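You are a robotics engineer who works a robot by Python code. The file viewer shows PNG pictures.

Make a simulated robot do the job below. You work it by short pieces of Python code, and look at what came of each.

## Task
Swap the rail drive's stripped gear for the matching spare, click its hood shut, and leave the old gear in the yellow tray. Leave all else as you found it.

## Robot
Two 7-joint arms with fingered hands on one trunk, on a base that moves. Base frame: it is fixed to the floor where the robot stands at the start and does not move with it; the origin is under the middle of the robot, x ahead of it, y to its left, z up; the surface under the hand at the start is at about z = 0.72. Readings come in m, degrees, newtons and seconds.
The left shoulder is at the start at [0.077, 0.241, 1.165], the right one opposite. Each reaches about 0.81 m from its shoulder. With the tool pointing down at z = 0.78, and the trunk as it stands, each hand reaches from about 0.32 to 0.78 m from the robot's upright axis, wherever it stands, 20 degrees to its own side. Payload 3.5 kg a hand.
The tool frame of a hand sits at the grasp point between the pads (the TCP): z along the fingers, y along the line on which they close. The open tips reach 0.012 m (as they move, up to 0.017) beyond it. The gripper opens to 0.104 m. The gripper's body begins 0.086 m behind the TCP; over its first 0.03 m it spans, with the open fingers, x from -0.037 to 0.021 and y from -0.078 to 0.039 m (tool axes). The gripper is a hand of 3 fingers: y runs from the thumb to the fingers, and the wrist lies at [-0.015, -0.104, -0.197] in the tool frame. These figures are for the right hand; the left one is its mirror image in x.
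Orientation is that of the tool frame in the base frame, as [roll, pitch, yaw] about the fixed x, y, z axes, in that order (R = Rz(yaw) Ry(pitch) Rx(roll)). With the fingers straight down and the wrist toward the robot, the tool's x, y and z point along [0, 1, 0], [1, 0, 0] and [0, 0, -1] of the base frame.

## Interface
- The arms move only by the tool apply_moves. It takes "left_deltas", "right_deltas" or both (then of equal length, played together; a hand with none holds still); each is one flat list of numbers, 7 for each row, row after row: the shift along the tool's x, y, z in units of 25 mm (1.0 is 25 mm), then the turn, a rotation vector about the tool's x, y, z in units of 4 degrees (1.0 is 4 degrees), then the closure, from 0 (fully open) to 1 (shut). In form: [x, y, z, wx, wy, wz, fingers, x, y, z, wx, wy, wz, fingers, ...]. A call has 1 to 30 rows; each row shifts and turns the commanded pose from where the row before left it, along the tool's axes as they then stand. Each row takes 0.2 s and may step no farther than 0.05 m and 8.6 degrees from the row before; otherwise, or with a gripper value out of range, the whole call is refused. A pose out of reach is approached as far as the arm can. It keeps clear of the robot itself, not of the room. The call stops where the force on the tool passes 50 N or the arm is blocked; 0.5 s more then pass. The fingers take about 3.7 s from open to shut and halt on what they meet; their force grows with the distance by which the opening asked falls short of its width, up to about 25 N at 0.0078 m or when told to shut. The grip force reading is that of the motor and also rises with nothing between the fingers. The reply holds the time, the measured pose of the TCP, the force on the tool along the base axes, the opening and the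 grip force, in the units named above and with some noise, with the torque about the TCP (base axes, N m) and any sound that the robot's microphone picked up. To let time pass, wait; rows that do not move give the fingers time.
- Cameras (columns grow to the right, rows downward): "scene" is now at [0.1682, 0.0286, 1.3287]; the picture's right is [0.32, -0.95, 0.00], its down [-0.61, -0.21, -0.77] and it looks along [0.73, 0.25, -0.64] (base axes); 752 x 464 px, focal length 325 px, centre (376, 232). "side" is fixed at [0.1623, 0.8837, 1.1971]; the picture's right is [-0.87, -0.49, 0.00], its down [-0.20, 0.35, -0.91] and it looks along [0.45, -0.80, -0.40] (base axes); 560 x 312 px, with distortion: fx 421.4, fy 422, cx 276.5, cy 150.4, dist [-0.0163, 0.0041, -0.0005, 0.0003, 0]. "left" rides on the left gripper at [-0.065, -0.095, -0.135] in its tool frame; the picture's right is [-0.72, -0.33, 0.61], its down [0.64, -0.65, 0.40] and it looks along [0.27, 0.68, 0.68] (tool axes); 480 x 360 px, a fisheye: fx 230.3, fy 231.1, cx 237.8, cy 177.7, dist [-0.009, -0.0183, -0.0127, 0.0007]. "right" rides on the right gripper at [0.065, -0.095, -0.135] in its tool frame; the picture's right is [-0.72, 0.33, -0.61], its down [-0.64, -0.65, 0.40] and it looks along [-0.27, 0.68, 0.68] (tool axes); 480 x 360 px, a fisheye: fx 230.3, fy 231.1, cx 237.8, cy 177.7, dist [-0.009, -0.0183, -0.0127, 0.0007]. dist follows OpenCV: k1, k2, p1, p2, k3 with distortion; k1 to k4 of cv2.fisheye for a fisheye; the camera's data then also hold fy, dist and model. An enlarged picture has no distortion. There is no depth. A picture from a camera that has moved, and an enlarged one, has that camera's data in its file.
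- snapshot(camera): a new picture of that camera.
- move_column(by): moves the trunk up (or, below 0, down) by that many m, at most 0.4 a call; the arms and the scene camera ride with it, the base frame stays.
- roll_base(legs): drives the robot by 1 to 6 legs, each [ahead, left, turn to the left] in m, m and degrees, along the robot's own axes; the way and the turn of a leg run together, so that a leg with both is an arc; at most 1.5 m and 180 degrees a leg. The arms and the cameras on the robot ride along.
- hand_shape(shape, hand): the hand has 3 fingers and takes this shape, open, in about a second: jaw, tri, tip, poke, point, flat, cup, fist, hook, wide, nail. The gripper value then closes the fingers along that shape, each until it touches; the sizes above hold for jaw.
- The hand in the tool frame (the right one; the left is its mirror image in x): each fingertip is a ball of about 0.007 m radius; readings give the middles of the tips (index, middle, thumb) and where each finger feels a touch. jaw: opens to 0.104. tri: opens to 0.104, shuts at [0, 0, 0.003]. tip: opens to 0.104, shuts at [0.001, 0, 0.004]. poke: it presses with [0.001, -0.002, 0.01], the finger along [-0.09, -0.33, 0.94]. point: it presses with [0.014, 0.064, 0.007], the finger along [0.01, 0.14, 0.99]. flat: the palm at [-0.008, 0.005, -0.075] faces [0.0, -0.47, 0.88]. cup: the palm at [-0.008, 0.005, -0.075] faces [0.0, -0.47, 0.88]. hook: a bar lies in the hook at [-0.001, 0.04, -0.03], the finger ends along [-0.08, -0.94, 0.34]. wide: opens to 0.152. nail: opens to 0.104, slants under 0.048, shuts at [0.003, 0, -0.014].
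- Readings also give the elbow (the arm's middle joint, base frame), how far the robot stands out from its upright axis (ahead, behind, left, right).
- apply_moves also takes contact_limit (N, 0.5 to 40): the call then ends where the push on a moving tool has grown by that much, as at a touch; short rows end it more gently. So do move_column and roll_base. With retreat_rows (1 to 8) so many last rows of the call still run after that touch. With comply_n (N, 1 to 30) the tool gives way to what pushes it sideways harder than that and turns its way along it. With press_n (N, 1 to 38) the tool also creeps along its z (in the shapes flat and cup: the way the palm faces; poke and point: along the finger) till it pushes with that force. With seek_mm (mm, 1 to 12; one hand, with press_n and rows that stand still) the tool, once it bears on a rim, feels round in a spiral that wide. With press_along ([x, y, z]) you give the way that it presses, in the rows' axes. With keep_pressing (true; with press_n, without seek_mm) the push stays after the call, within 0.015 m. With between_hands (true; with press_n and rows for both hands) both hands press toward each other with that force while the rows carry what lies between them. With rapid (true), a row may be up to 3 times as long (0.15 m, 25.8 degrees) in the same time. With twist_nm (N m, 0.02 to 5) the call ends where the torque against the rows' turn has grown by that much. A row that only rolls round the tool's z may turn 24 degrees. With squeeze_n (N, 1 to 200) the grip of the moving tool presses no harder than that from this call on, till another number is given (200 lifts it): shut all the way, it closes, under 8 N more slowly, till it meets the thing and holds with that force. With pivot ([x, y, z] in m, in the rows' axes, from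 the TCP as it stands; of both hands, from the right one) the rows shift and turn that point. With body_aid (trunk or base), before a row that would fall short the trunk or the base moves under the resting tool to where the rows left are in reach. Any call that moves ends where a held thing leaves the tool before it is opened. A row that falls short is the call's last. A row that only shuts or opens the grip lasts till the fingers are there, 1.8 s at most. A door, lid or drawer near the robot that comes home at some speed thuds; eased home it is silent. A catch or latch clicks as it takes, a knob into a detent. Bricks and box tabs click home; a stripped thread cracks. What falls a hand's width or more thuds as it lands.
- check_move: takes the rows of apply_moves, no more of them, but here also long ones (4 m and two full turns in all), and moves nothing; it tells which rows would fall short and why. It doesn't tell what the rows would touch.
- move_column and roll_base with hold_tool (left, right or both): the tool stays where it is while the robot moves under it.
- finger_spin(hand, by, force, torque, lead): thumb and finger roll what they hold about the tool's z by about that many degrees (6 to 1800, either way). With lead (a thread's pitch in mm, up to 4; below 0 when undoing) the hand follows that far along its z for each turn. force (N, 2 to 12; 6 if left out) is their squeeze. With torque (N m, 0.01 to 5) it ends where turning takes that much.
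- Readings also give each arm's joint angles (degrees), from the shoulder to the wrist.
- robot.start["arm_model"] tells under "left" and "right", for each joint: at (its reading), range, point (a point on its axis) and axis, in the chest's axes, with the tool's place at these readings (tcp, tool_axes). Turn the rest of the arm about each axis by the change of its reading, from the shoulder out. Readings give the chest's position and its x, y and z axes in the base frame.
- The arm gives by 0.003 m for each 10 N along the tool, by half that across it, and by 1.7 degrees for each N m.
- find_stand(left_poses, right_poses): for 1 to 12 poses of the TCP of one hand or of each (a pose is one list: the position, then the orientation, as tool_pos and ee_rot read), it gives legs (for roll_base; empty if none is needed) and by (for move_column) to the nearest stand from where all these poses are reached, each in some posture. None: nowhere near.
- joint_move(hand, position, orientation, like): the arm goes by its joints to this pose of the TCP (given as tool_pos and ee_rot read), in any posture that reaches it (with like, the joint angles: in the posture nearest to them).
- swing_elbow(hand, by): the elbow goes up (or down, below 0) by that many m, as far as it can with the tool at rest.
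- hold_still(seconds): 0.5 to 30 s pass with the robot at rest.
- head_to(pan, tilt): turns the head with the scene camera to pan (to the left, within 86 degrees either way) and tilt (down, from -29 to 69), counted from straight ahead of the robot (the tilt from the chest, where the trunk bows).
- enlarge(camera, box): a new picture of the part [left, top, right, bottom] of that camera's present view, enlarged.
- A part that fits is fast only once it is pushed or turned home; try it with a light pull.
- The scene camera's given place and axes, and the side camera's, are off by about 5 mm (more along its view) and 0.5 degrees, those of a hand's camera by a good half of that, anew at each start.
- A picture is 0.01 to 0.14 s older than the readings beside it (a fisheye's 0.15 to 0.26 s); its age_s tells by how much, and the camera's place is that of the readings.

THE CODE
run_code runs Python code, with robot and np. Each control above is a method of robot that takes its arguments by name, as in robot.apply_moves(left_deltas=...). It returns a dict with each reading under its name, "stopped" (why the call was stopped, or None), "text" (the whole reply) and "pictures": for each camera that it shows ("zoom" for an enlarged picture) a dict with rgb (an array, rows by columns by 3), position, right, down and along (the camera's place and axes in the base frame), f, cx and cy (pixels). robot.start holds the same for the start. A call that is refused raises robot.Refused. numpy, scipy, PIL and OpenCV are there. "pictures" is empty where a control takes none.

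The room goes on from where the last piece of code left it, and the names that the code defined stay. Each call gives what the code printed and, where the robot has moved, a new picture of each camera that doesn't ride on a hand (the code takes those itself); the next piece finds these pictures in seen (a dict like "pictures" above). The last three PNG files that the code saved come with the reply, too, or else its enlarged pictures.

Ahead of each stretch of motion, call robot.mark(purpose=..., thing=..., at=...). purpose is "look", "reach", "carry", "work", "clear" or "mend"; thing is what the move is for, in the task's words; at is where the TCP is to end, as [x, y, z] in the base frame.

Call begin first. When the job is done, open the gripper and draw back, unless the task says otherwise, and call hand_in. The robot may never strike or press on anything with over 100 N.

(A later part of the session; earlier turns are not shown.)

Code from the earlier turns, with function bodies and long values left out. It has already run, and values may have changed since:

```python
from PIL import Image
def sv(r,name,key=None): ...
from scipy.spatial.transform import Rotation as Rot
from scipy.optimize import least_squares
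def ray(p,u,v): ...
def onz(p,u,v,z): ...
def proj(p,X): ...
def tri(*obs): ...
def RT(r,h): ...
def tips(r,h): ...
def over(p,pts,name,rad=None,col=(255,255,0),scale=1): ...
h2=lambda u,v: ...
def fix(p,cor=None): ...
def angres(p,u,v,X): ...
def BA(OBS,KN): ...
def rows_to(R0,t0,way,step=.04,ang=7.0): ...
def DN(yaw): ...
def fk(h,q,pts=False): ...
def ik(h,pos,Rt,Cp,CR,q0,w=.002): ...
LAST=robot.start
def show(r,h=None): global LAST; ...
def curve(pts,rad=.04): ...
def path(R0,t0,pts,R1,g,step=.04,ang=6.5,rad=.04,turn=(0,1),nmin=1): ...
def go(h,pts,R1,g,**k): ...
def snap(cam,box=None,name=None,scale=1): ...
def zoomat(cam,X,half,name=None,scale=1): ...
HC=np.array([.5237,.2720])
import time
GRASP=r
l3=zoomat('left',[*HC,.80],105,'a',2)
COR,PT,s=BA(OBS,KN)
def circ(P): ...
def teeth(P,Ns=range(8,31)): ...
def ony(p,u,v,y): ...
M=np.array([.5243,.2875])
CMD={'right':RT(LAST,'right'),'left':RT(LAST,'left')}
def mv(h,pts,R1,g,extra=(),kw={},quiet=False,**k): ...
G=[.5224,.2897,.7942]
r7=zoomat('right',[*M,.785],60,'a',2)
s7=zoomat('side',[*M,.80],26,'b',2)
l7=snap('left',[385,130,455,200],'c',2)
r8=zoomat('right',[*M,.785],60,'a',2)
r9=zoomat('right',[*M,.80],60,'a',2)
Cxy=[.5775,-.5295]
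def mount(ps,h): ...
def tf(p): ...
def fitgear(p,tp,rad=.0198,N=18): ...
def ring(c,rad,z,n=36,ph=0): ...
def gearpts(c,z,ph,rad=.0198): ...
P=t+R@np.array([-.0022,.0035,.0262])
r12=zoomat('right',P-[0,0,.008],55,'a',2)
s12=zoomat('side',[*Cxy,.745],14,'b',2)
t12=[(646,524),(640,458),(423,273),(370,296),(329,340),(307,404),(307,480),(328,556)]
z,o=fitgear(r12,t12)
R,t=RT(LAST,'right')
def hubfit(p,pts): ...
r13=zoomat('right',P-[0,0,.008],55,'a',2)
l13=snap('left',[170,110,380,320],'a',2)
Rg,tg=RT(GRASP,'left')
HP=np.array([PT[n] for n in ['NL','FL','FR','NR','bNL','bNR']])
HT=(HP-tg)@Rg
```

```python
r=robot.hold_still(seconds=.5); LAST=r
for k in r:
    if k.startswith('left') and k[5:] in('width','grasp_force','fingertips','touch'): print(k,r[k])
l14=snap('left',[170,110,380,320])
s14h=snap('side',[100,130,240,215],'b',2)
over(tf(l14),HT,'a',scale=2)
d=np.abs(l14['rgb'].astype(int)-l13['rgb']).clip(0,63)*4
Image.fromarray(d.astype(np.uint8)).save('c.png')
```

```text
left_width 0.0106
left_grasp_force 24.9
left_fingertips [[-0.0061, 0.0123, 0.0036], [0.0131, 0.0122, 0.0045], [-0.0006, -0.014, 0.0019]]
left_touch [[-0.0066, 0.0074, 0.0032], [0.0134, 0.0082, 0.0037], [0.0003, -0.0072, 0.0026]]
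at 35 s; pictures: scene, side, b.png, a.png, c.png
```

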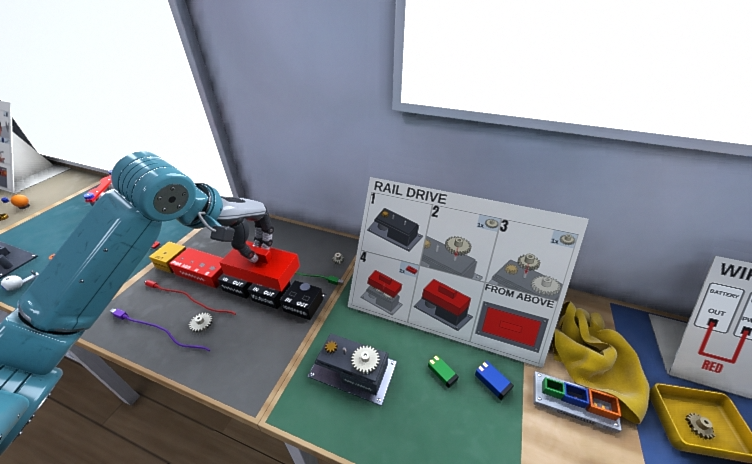

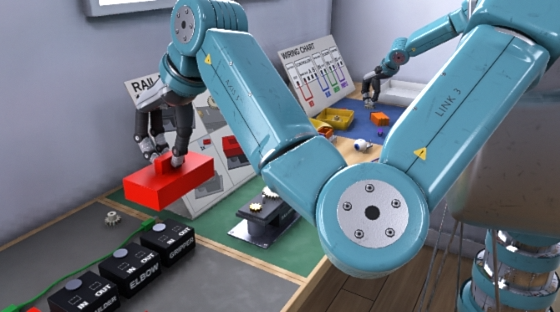

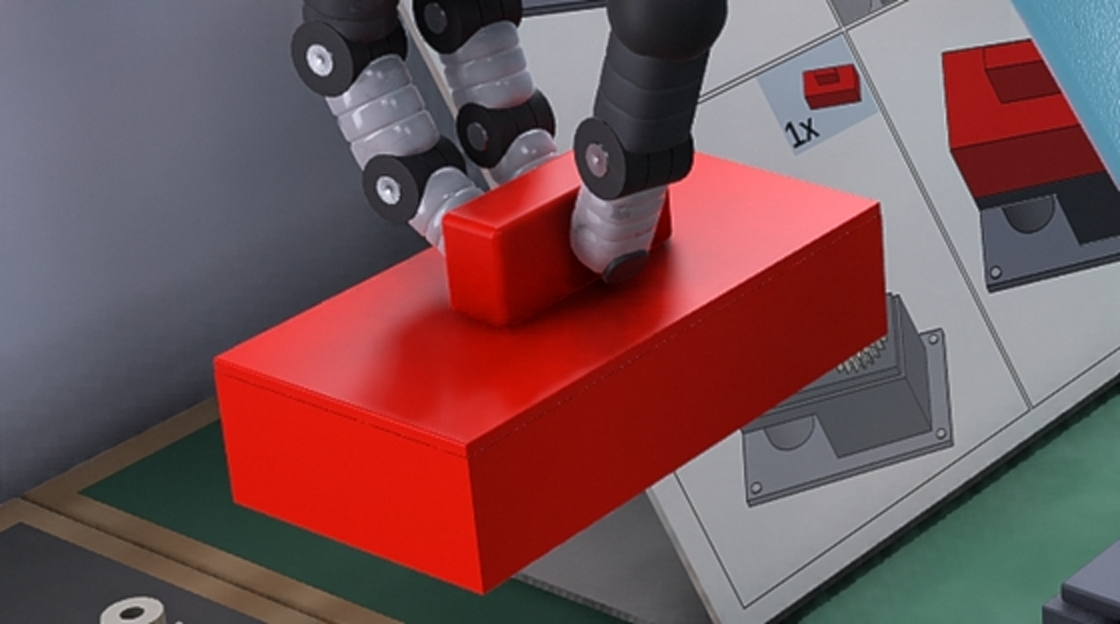

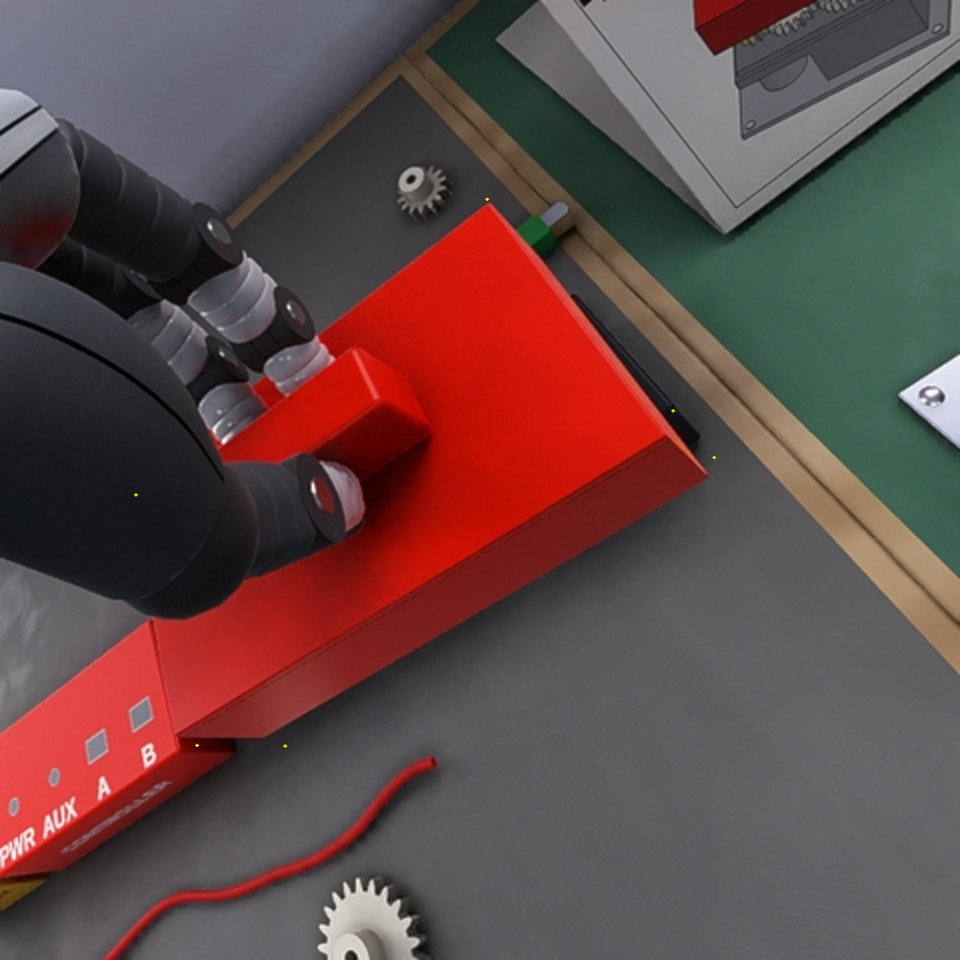

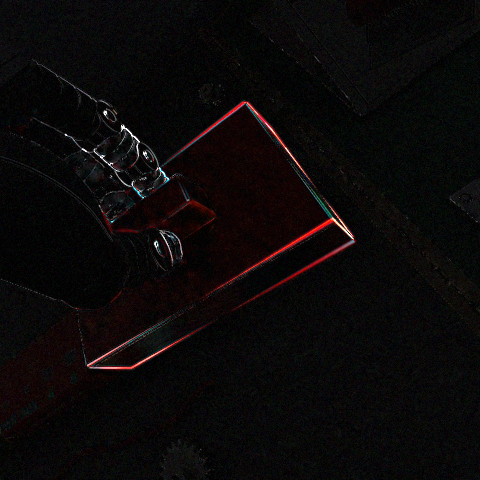

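```python
r14=zoomat('right',P-[0,0,.008],55)
def gear_model(x,kind,k=None):
    # x: cx,cy,z(disc top),phase deg,tiltx,tilty
    Rg=Rot.from_rotvec(np.radians([x[4],x[5],0])).as_matrix()
    if kind=='hole': Q=np.array([[0,0,-.012]])
    elif kind=='top': Q=ring([0,0],.0198,0,18,x[3])
    elif kind=='bot': Q=ring([0,0],.0199,.008,18,x[3])
    elif kind=='hub': Q=ring([0,0],.008,-.012,k or 720)
    elif kind=='bore': Q=ring([0,0],.0031,-.012,k or 360)
    return Q@Rg.T+x[:3]
def fitheld(p,obs,x0,sig=(.003,.003,.0007,20,1.5,1.5),name=None):
    q=tf(p); x0=np.array(x0,float)
    def f(x):
        r=list((x-x0)/np.array(sig))
        for kind,pts in obs.items():
            U=proj(q,gear_model(x,kind))*2+.5
            for u in pts:
                d=U-u; r+=list(d[np.argmin((d**2).sum(1))]/1.5)
        return r
    s=least_squares(f,x0,x_scale=[.001,.001,.001,1,1,1]); x=s.x
    if name: over(q,np.vstack([gear_model(x,k,24) for k in('hole','top','bot','hub','bore')]),name,scale=2,col=(255,0,0))
    print(x,s.cost); return x
x13=fitheld(r13,dict(top=[(399,271),(350,302),(315,355),(301,425),(311,501),(343,578)],bot=[(302,334),(269,386),(255,454),(264,527),(294,598),(343,655),(404,686)],hub=[(488,408)],bore=[(531,417),(553,391),(586,428)]),[-.0005,.001,.012,-6,0,0],name='b')
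over(tf(r14),np.vstack([gear_model(x13,k,24) for k in('hole','top','bot','hub','bore')]),'a',scale=2,col=(255,0,0))
x9=fitheld(r9,dict(top=[(438,292),(435,487)],bot=[(400,319),(393,499),(429,552)],hub=[(581,360)],bore=[(619,371),(637,351),(667,381)]),[-.002,-.0003,.0117,1,0,0],name='c')
```

```text
[-0.0004 -0.0005  0.0111 -6.6315  2.0657  0.1037] 17.679673461665793
[-0.0016 -0.0004  0.0118  1.6773 -0.0542  1.2949] 16.98211567245124
at 35 s; pictures: b.png, a.png, c.png
```

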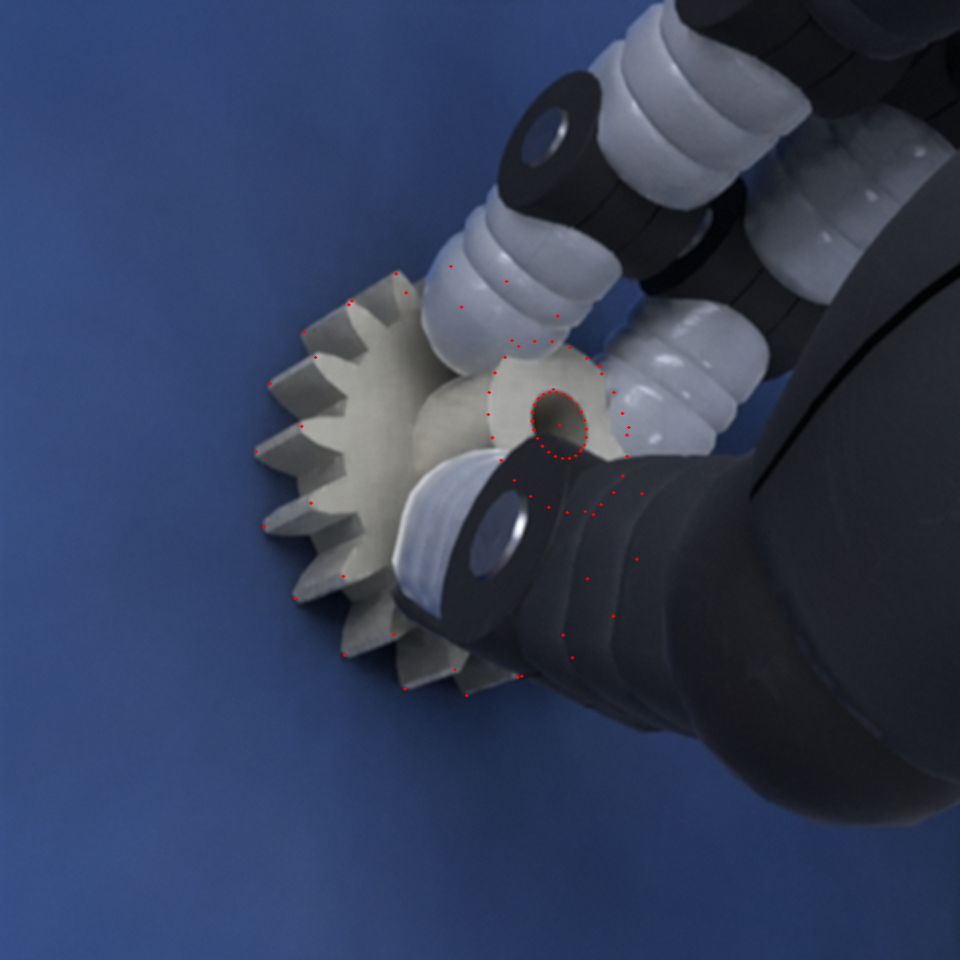

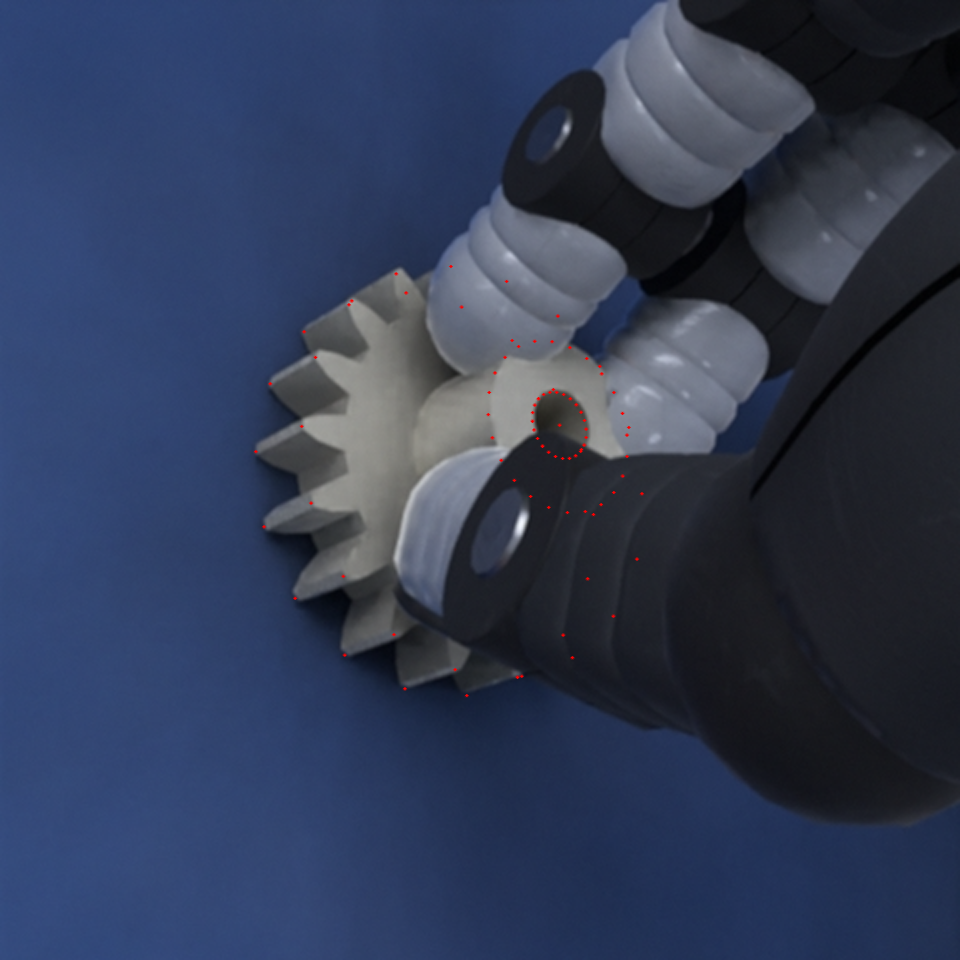

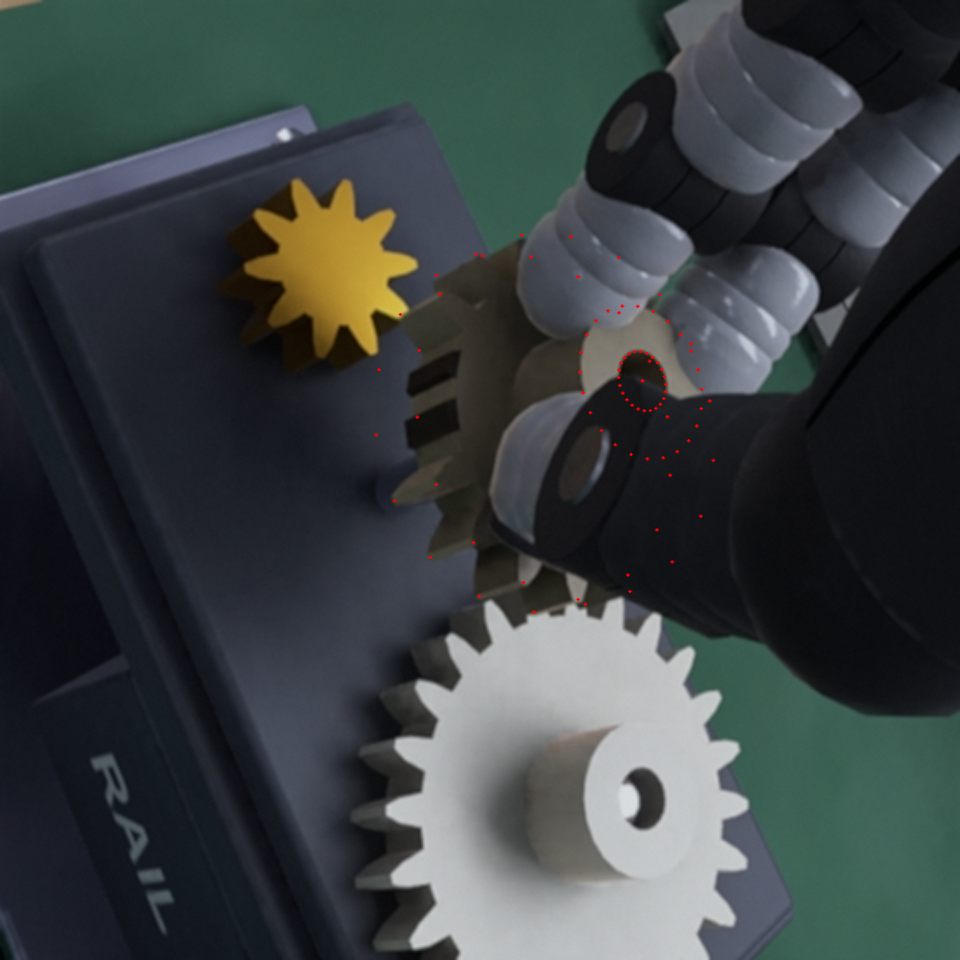

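```python
SH=np.array(G)+DN(120)@np.array([-.0018,-.0005,0])
Gn=SH-DN(112)@np.array([-.0008,0,0]); print(SH,Gn)
t=CMD['right'][1]
pts=[t+[0,0,.085],[.55,-.33,.865],[.525,-.02,.87],[Gn[0],Gn[1]-.004,.862],Gn+[0,0,.026]]
rows=path(*CMD['right'],pts,DN(112),1.,step=.045,turn=(.04,.93))
c=robot.check_move(right_deltas=rows+[0,0,1.1,0,0,0,1.]); print(len(rows)//7,c['text'])
if 'every row' in c['text']:
    robot.mark(purpose='carry',thing='matching spare',at=Gn.tolist())
    r=mv('right',pts,DN(112),1.,step=.045,turn=(.04,.93))
    time.sleep(.4)
    r15=zoomat('right',[*M,.79],62,'a',2)
    s15=zoomat('side',[*M,.80],26,'b',2)
    l15=snap('left',[385,130,455,200],'c',2)
```

```text
[0.5229 0.2879 0.7942] [0.5226 0.2886 0.7942]
23 every row is in reach
right fingertips at the last pose, as now bent (base frame): [[0.529, 0.299, 0.787], [0.535, 0.282, 0.787], [0.513, 0.284, 0.788]]
t: 40.4
left_tool_pos: [0.5734, 0.4701, 0.9318]
left_width: 0.01
right_tool_pos: [0.5232, 0.2882, 0.8193]
right_ee_rot: [179.9, 0.0, 112.1]
right_wrist_force: [-0.3, -0.3, -0.2]
right_torque: [0.01, -0.02, -0.01]
right_width: 0.0067
right_grasp_force: 14.9
right_shape: tri
right_fingertips: [[0.0088, 0.011, 0.0035], [-0.0087, 0.0092, 0.0041], [0.0014, -0.0103, 0.0024]]
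right_touch: [[0.0049, 0.0066, 0.0041], [-0.006, 0.0059, 0.0045], [0.0001, -0.0055, 0.0029]]
right_joint angles: [74.6, -13.3, -93.4, 76.5, -149.5, 75.1, -104.9]
right_elbow: [0.4115, -0.0438, 1.0434]
right joints allow a turn about the tool's z of: [20.0, -50.0]
trunk travel left (down, up): [-0.261, 0.493]
robot x, y, heading: [0.0709, 0.1016, -0.1]
chest position: [0.1322, 0.0992, 1.1675]
at 40 s; pictures: scene, side, a.png, b.png, c.png
```

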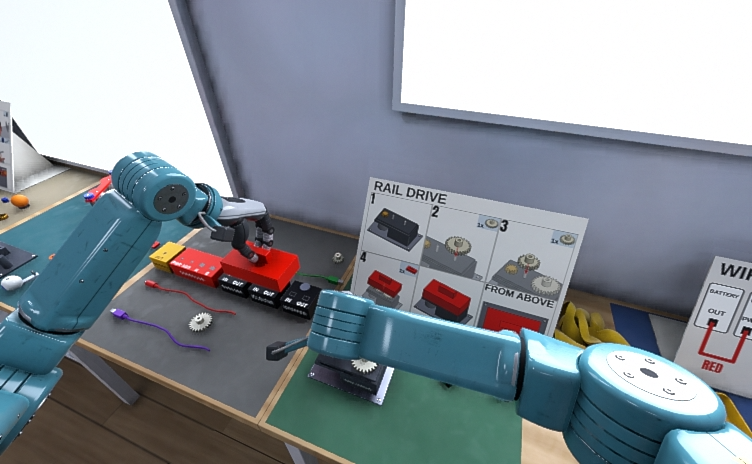

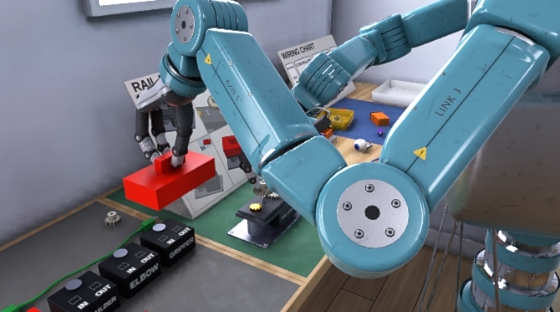

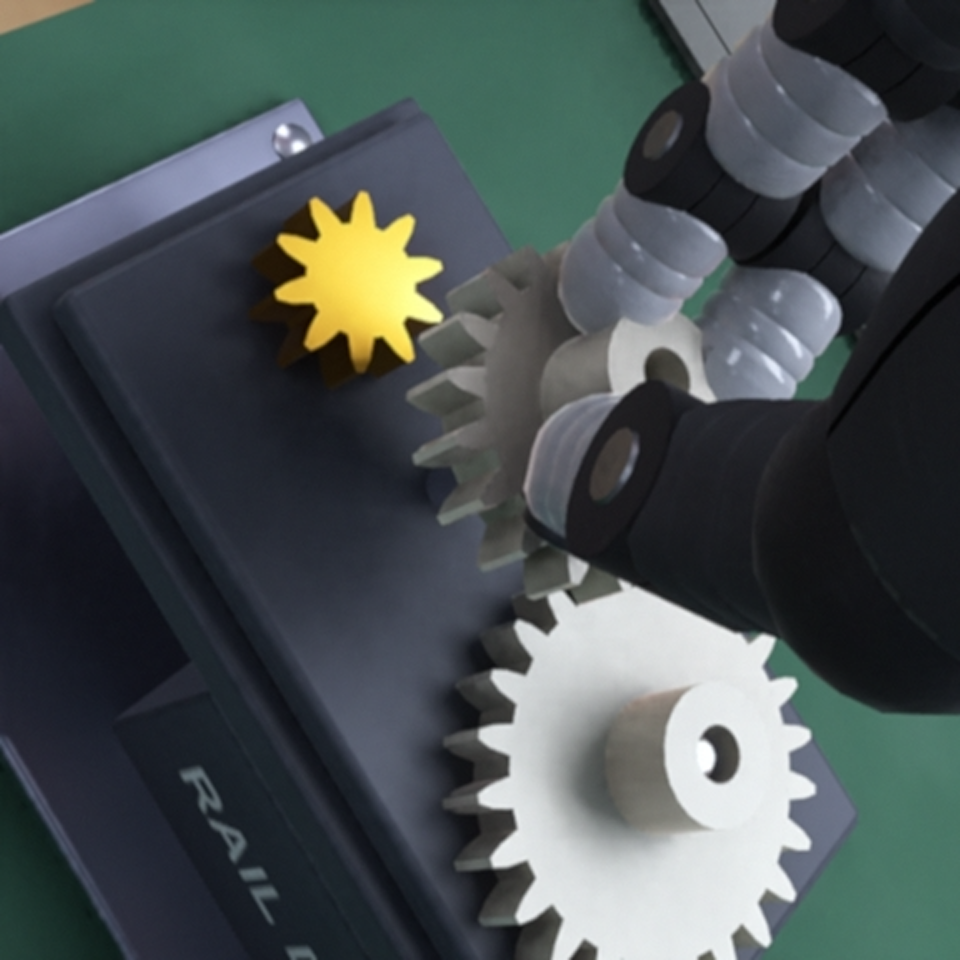

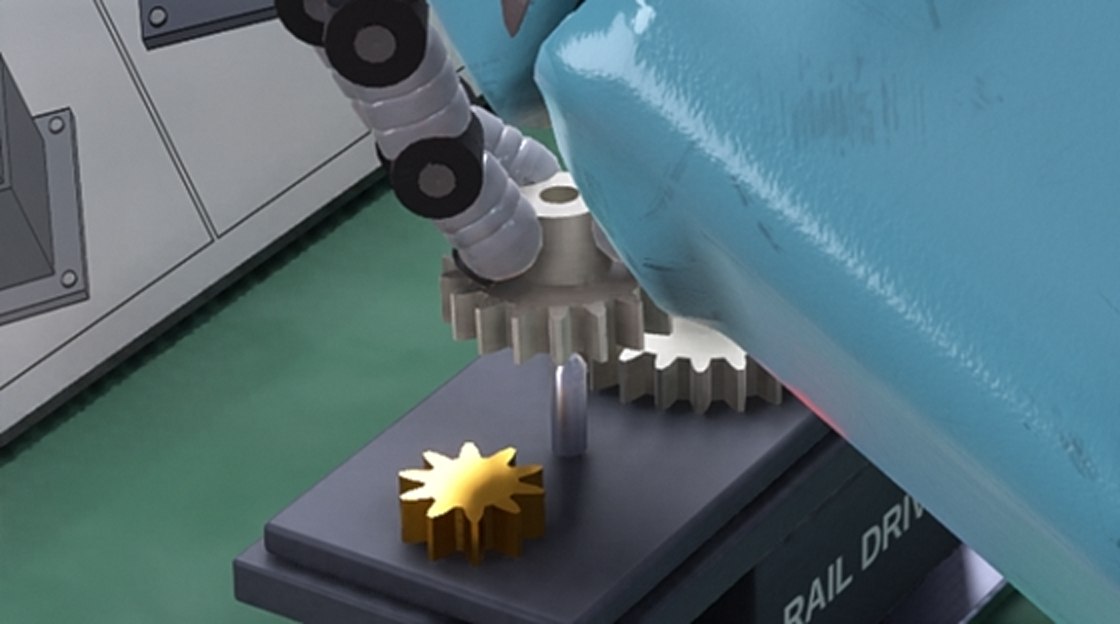

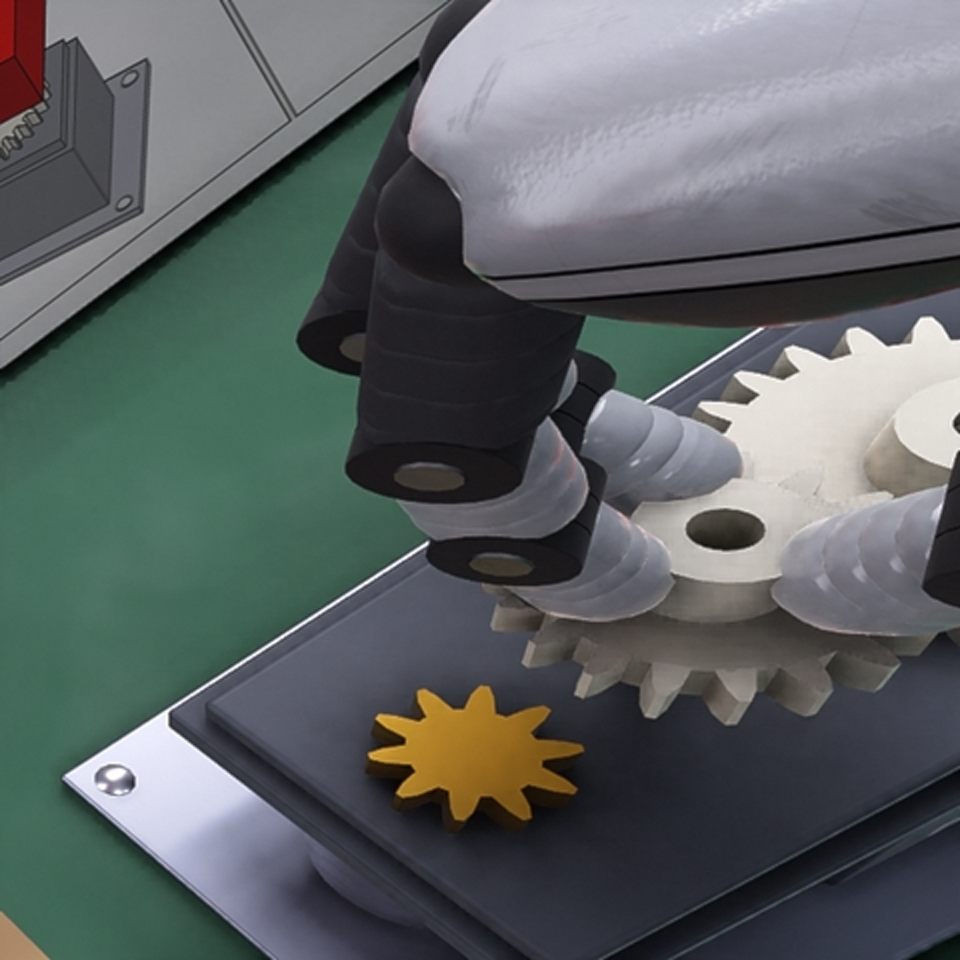

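```python
Ls=fix(l7); Ss=fix(s7)
def two(a,b): return tri((Ss,*h2(*a)),(Ls,*h2(*b)))
seat=two((567,338),(675,615)); print('seat',seat)
print('old gripped',two((565,336),(670,613))[0]-seat[0])
print('old lifted',two((560,169),(730,523))[0]-seat[0])
now=two((560,194),(725,530)); print('now',now[0]-seat[0],now[1])
print('shaft tip',two((568,355),(668,622))[0]-seat[0])
x15=fitheld(r15,dict(top=[(461,314),(449,375),(457,441),(485,507)],bot=[(449,296),(419,341),(407,400),(414,462),(440,522),(481,568),(531,597)],hub=[(608,355)],bore=[(644,368),(663,347),(690,378)]),[-.0005,.0,.0117,-6,0,0],name='a')
print('big',onz(tf(r15),*h2(717,754),.0257),'pin',onz(tf(r15),*h2(361,280),.0377))
b_=onz(tf(r15),*h2(717,754),.0257);p_=onz(tf(r15),*h2(361,280),.0377); print(p_*.6+b_*.4,np.linalg.norm((p_-b_)[:2]))
b_=onz(tf(r8),*h2(730,830),-.0003);p_=onz(tf(r8),*h2(356,225),.0117); print(p_*.6+b_*.4,np.linalg.norm((p_-b_)[:2]))
```

```text
seat (array([0.5237, 0.2859, 0.7938]), [0.0003, 0.0003])
old gripped [0.0004 0.0001 0.0003]
old lifted [0.0007 0.0004 0.0304]
now [ 0.0014 -0.0011  0.0252] [0.0005, 0.0005]
shaft tip [ 0.0001 -0.0002 -0.0033]
[-0.0005 -0.0005  0.0114 -7.0594  2.544   1.7748] 15.606466605422176
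big [-0.0394 -0.0186  0.0257] pin [0.0243 0.0095 0.0377]
[-0.0012 -0.0018  0.0329] 0.06959102681080552
[-0.0016 -0.0014  0.0069] 0.06999696877236262
at 40 s; pictures: a.png
```

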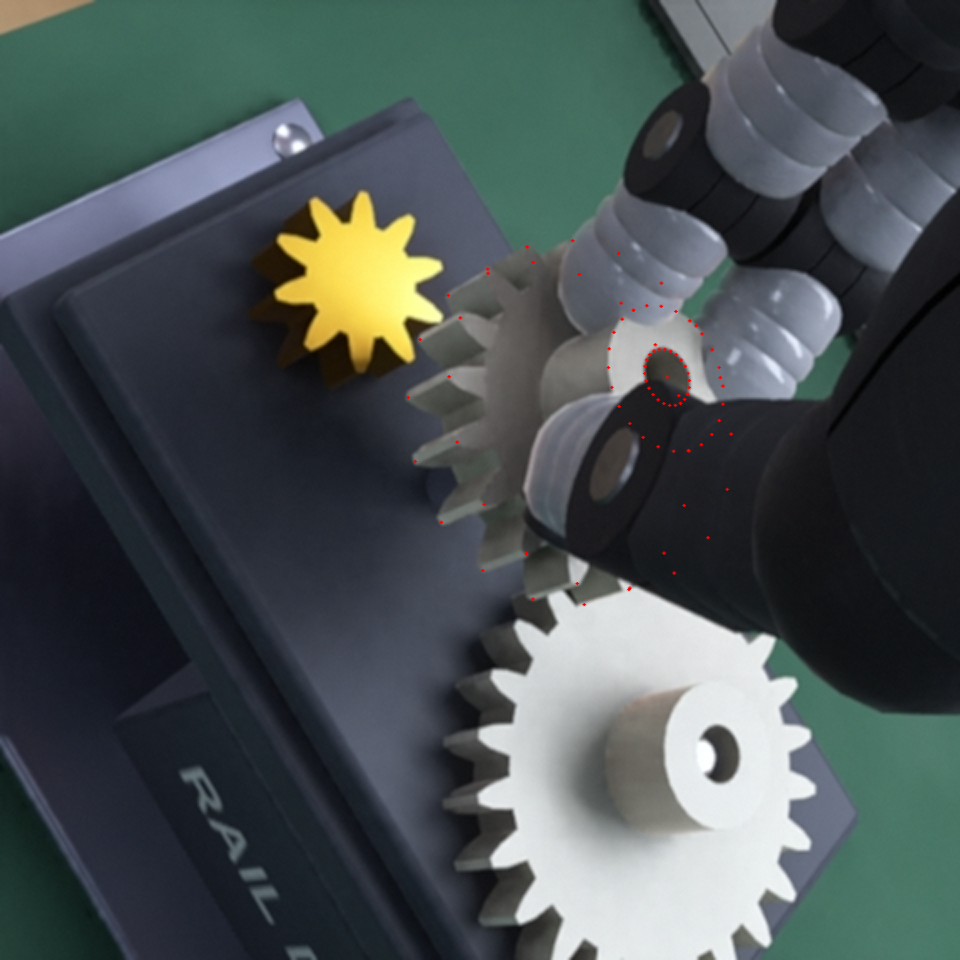

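```python
Gi=Gn+[-.0006,.0003,0]
robot.mark(purpose='carry',thing='matching spare',at=Gi.tolist())
r=mv('right',[Gi+[0,0,.021],Gi+[0,0,-.002]],None,1.,step=.0025,rad=.002,kw=dict(contact_limit=4))
time.sleep(.4)
r16=zoomat('right',[*M,.785],60,'a',2)
s16=zoomat('side',[*M,.80],26,'b',2)
l16=snap('left',[385,130,455,200],'c',2)
```

```text
t: 43.6
left_tool_pos: [0.5733, 0.4701, 0.9317]
left_width: 0.0107
right_tool_pos: [0.5231, 0.2878, 0.7923]
right_ee_rot: [179.8, -0.1, 112.0]
right_wrist_force: [1.2, -1.3, 1.4]
right_torque: [0.0, -0.01, -0.05]
right_width: 0.0067
right_grasp_force: 15.1
right_shape: tri
right_fingertips: [[0.0085, 0.0089, 0.0037], [-0.0087, 0.0092, 0.0041], [-0.0002, -0.012, 0.0031]]
right_touch: [[0.0057, 0.0062, 0.0039], [-0.0051, 0.0064, 0.0064], [-0.0015, -0.0077, 0.0032]]
right_joint angles: [72.4, -13.7, -95.9, 73.5, -151.4, 71.8, -103.9]
right_elbow: [0.407, -0.0387, 1.0345]
right joints allow a turn about the tool's z of: [20.0, -50.0]
trunk travel left (down, up): [-0.262, 0.493]
robot x, y, heading: [0.0708, 0.1016, -0.1]
chest position: [0.1322, 0.0991, 1.1674]
stopped in row 13 (right hand): the force on the tool changed by as much as was asked; the commanded pose now lies on the row's line, as far along as the tool got
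at 44 s; pictures: scene, side, a.png, b.png, c.png
```

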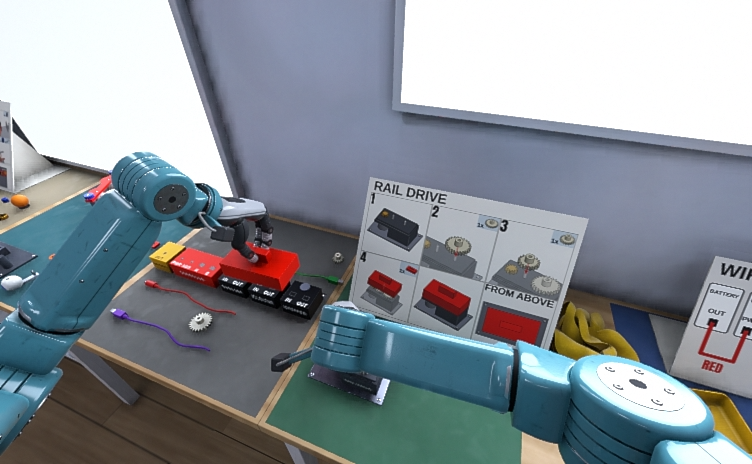

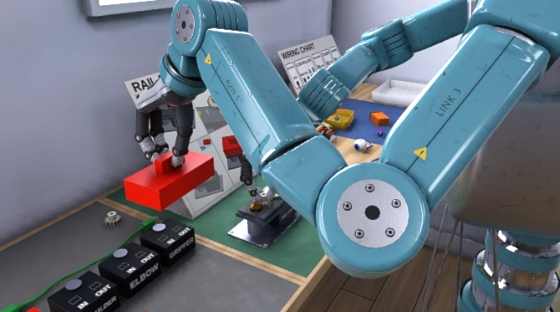

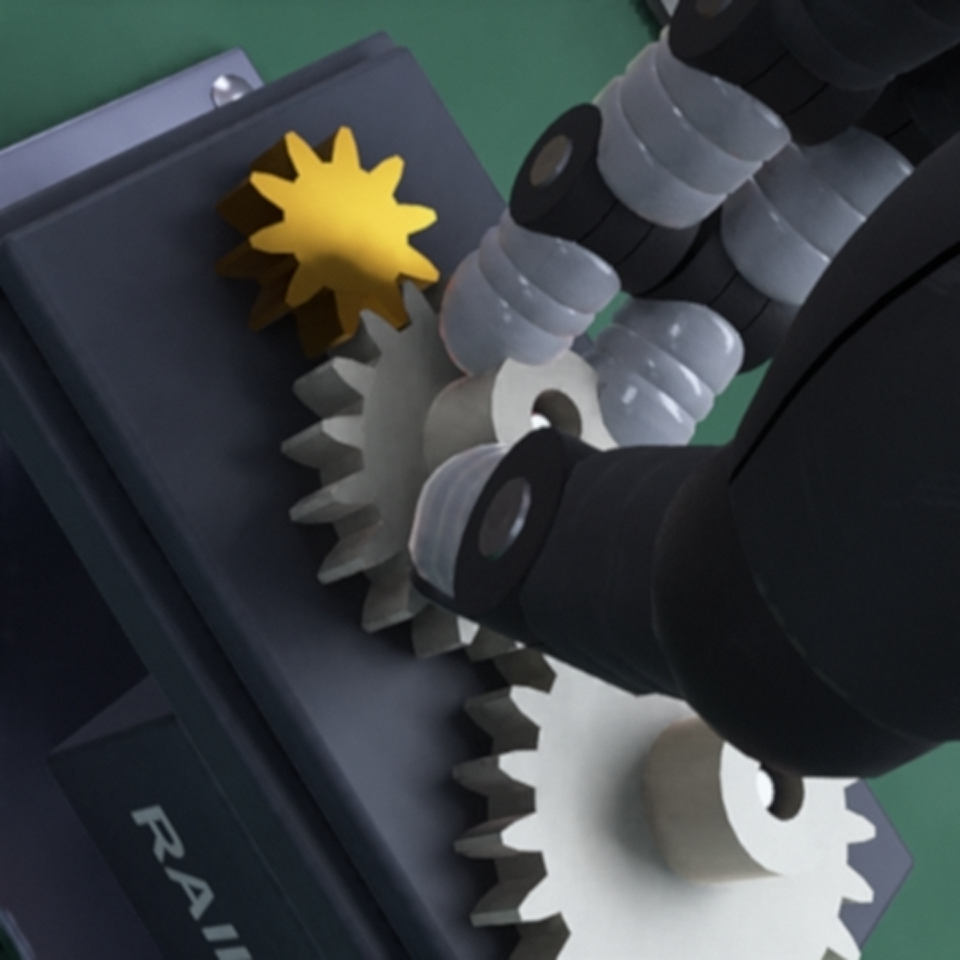

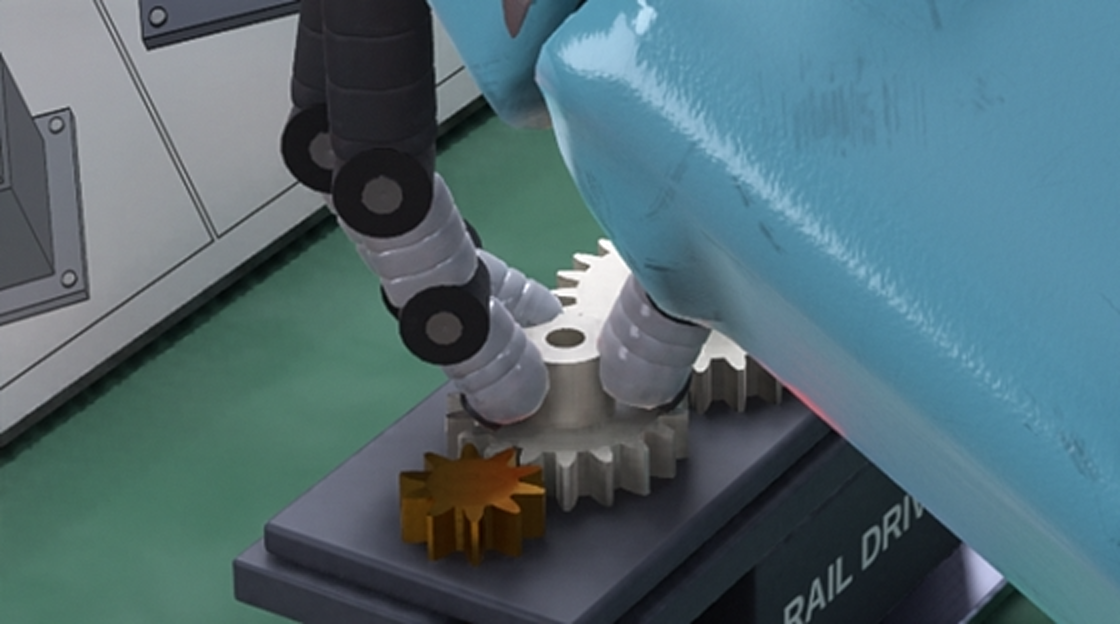

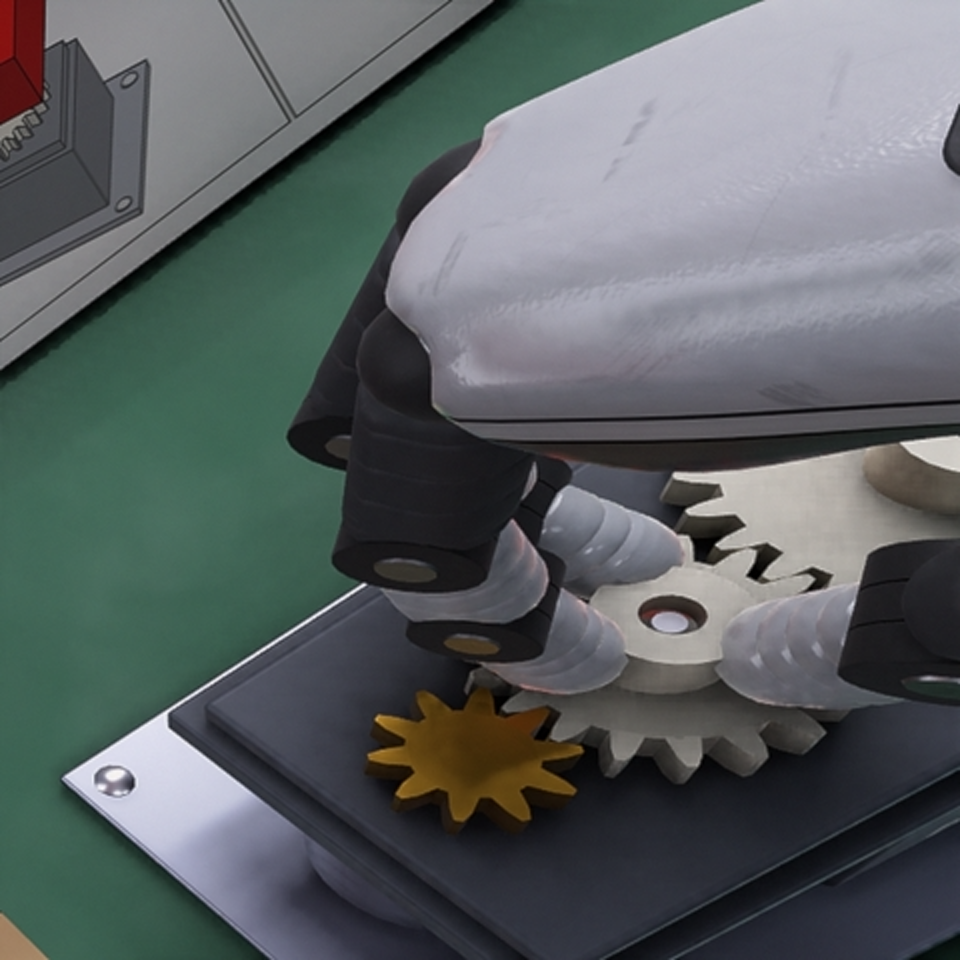

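```python
CMD['right']=(DN(112),Gi+[0,0,-.0015])
PK=[.49,.03,.88]
pts=[Gi+[0,0,.065],[.515,.20,.88],PK]
rows=path(*CMD['right'],pts,DN(108),.6,step=.04,turn=(.25,1))
for i in range(3): rows[7*i+6]=.74
c=robot.check_move(right_deltas=rows); print(len(rows)//7,c['text'])
if 'every row' in c['text']:
    robot.mark(purpose='clear',thing='matching spare',at=PK)
    r=show(robot.apply_moves(right_deltas=[0,0,0,0,0,0,.74]+rows)); CMD['right']=(DN(108),np.array(PK))
    time.sleep(.4)
    sc17=zoomat('scene',[*HC,.78],25,'a',1)
    s17=zoomat('side',[*M,.80],26,'b',2)
    l17=snap('left',[170,110,380,320]); over(tf(l17),HT,'c',scale=2)
```

```text
10 every row is in reach
right fingertips at the last pose, as now bent (base frame): [[0.496, 0.039, 0.877], [0.502, 0.023, 0.877], [0.479, 0.025, 0.878]]
t: 47.3
left_tool_pos: [0.5733, 0.4701, 0.9317]
left_ee_rot: [179.9, 0.4, 88.3]
left_wrist_force: [-0.1, 0.2, -0.4]
left_torque: [0.01, 0.0, 0.02]
left_width: 0.0107
left_grasp_force: 25.2
left_shape: jaw
left_fingertips: [[-0.0046, 0.0115, 0.0026], [0.0117, 0.0119, 0.004], [0.0005, -0.013, 0.002]]
left_touch: [[-0.0056, 0.0081, 0.0024], [0.0106, 0.0066, 0.0041], [0.0005, -0.0077, 0.002]]
left_joint angles: [27.7, 47.7, 0.2, 117.0, 45.9, -89.9, 18.2]
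left_elbow: [0.2447, 0.5608, 0.9796]
right_tool_pos: [0.4911, 0.0289, 0.88]
right_ee_rot: [180.0, 0.0, 108.1]
right_wrist_force: [-0.5, 1.0, -0.5]
right_torque: [-0.03, 0.02, 0.0]
right_width: 0.0397
right_grasp_force: 0.0
right_shape: tri
right_fingertips: [[0.0084, 0.0281, 0.0051], [-0.0075, 0.0278, 0.004], [-0.0009, -0.0273, 0.0022]]
right_joint angles: [79.7, 36.8, -90.0, 132.8, -145.8, 84.2, -101.0]
right_elbow: [0.396, -0.2973, 1.0785]
right joints allow a turn about the tool's z of: [300.0, -50.0]
trunk travel left (down, up): [-0.262, 0.493]
robot x, y, heading: [0.0708, 0.1016, -0.1]
chest position: [0.1322, 0.0991, 1.1672]
at 47 s; pictures: scene, side, a.png, b.png, c.png
```

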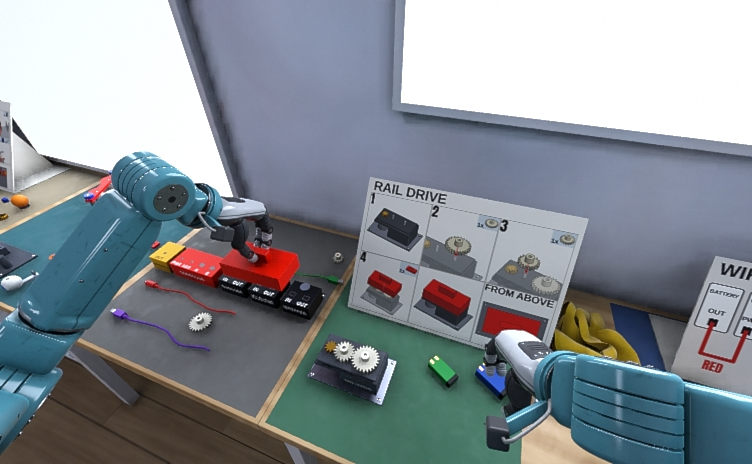

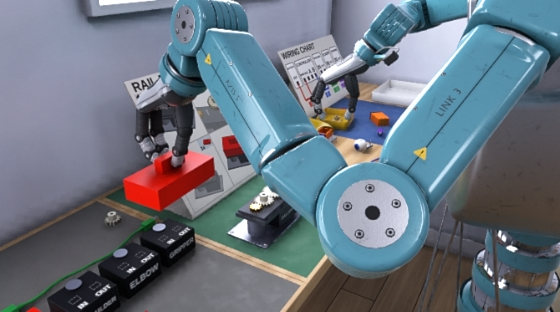

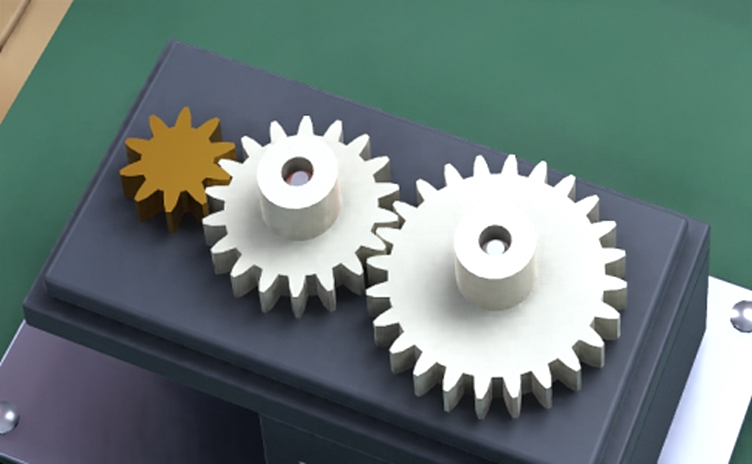

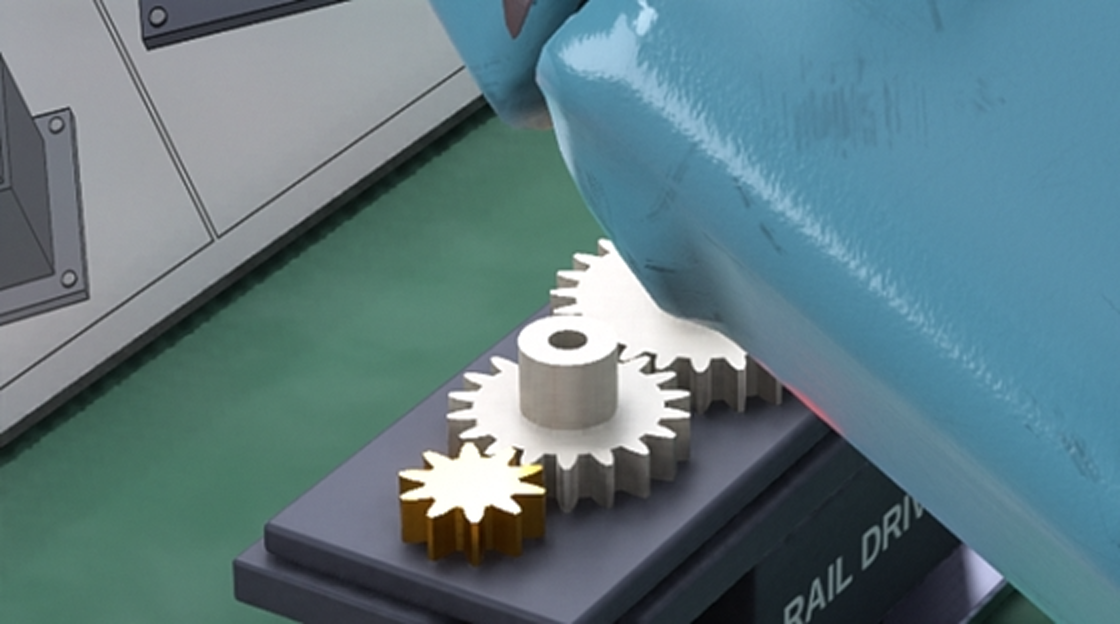

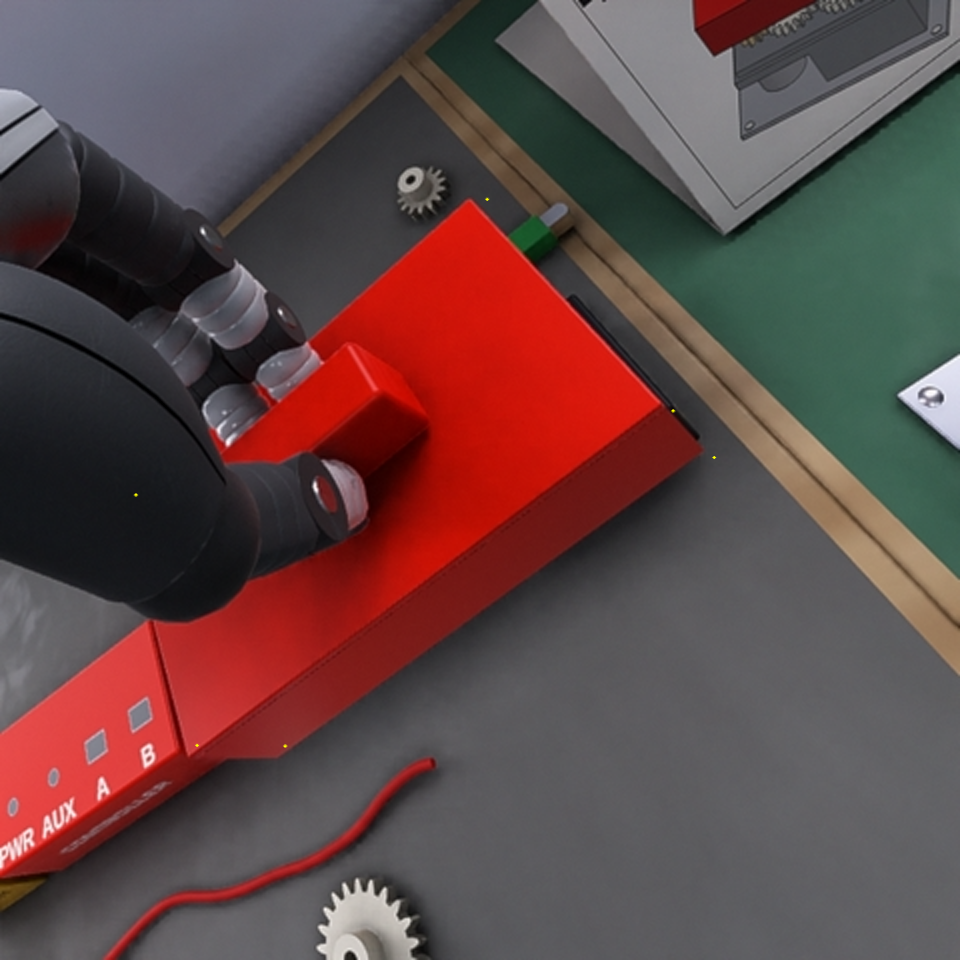

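```python
CMD['left']=RT(LAST,'left')
HV=np.array([.5256,.2722,.850])
pts=[[.532,.30,.90],HV+[0,0,.025],HV]
rows=path(*CMD['left'],pts,CMD['left'][0],1.,step=.035)
c=robot.check_move(left_deltas=rows+[0,0,1.6,0,0,0,1.]); print(len(rows)//7,c['text'])
if 'every row' in c['text']:
    robot.mark(purpose='carry',thing='hood',at=[.5254,.2724,.8135])
    r=mv('left',pts,None,1.,step=.035)
    time.sleep(.4)
    l18=zoomat('left',[*HC,.80],105,'a',2)
    s18=snap('side',[205,150,335,245],'b',2)
    r18=zoomat('right',[*HC,.79],45,'c',2)
```

```text
9 every row is in reach
left fingertips at the last pose, as now bent (base frame): [[0.537, 0.267, 0.807], [0.538, 0.284, 0.805], [0.513, 0.274, 0.808]]
t: 49.5
left_tool_pos: [0.5246, 0.2727, 0.8485]
left_ee_rot: [179.9, 0.3, 88.4]
left_wrist_force: [0.4, -0.2, -0.1]
left_torque: [0.02, 0.05, -0.02]
left_width: 0.0096
left_grasp_force: 25.0
left_shape: jaw
left_fingertips: [[-0.008, 0.0088, 0.0029], [0.0109, 0.0122, 0.0038], [0.0028, -0.0137, 0.0028]]
left_touch: [[-0.0078, 0.0053, 0.0026], [0.0117, 0.0072, 0.0037], [0.0017, -0.0099, 0.0026]]
left_joint angles: [26.5, 29.1, -31.6, 130.0, 13.4, -96.3, 40.8]
left_elbow: [0.2552, 0.4758, 0.9149]
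right_tool_pos: [0.4915, 0.0291, 0.8801]
right_width: 0.0397
left joints allow a turn about the tool's z of: [240.0, -30.0]
trunk travel left (down, up): [-0.262, 0.493]
robot x, y, heading: [0.0709, 0.1016, -0.1]
chest position: [0.1322, 0.0992, 1.1672]
at 49 s; pictures: scene, side, a.png, b.png, c.png
```

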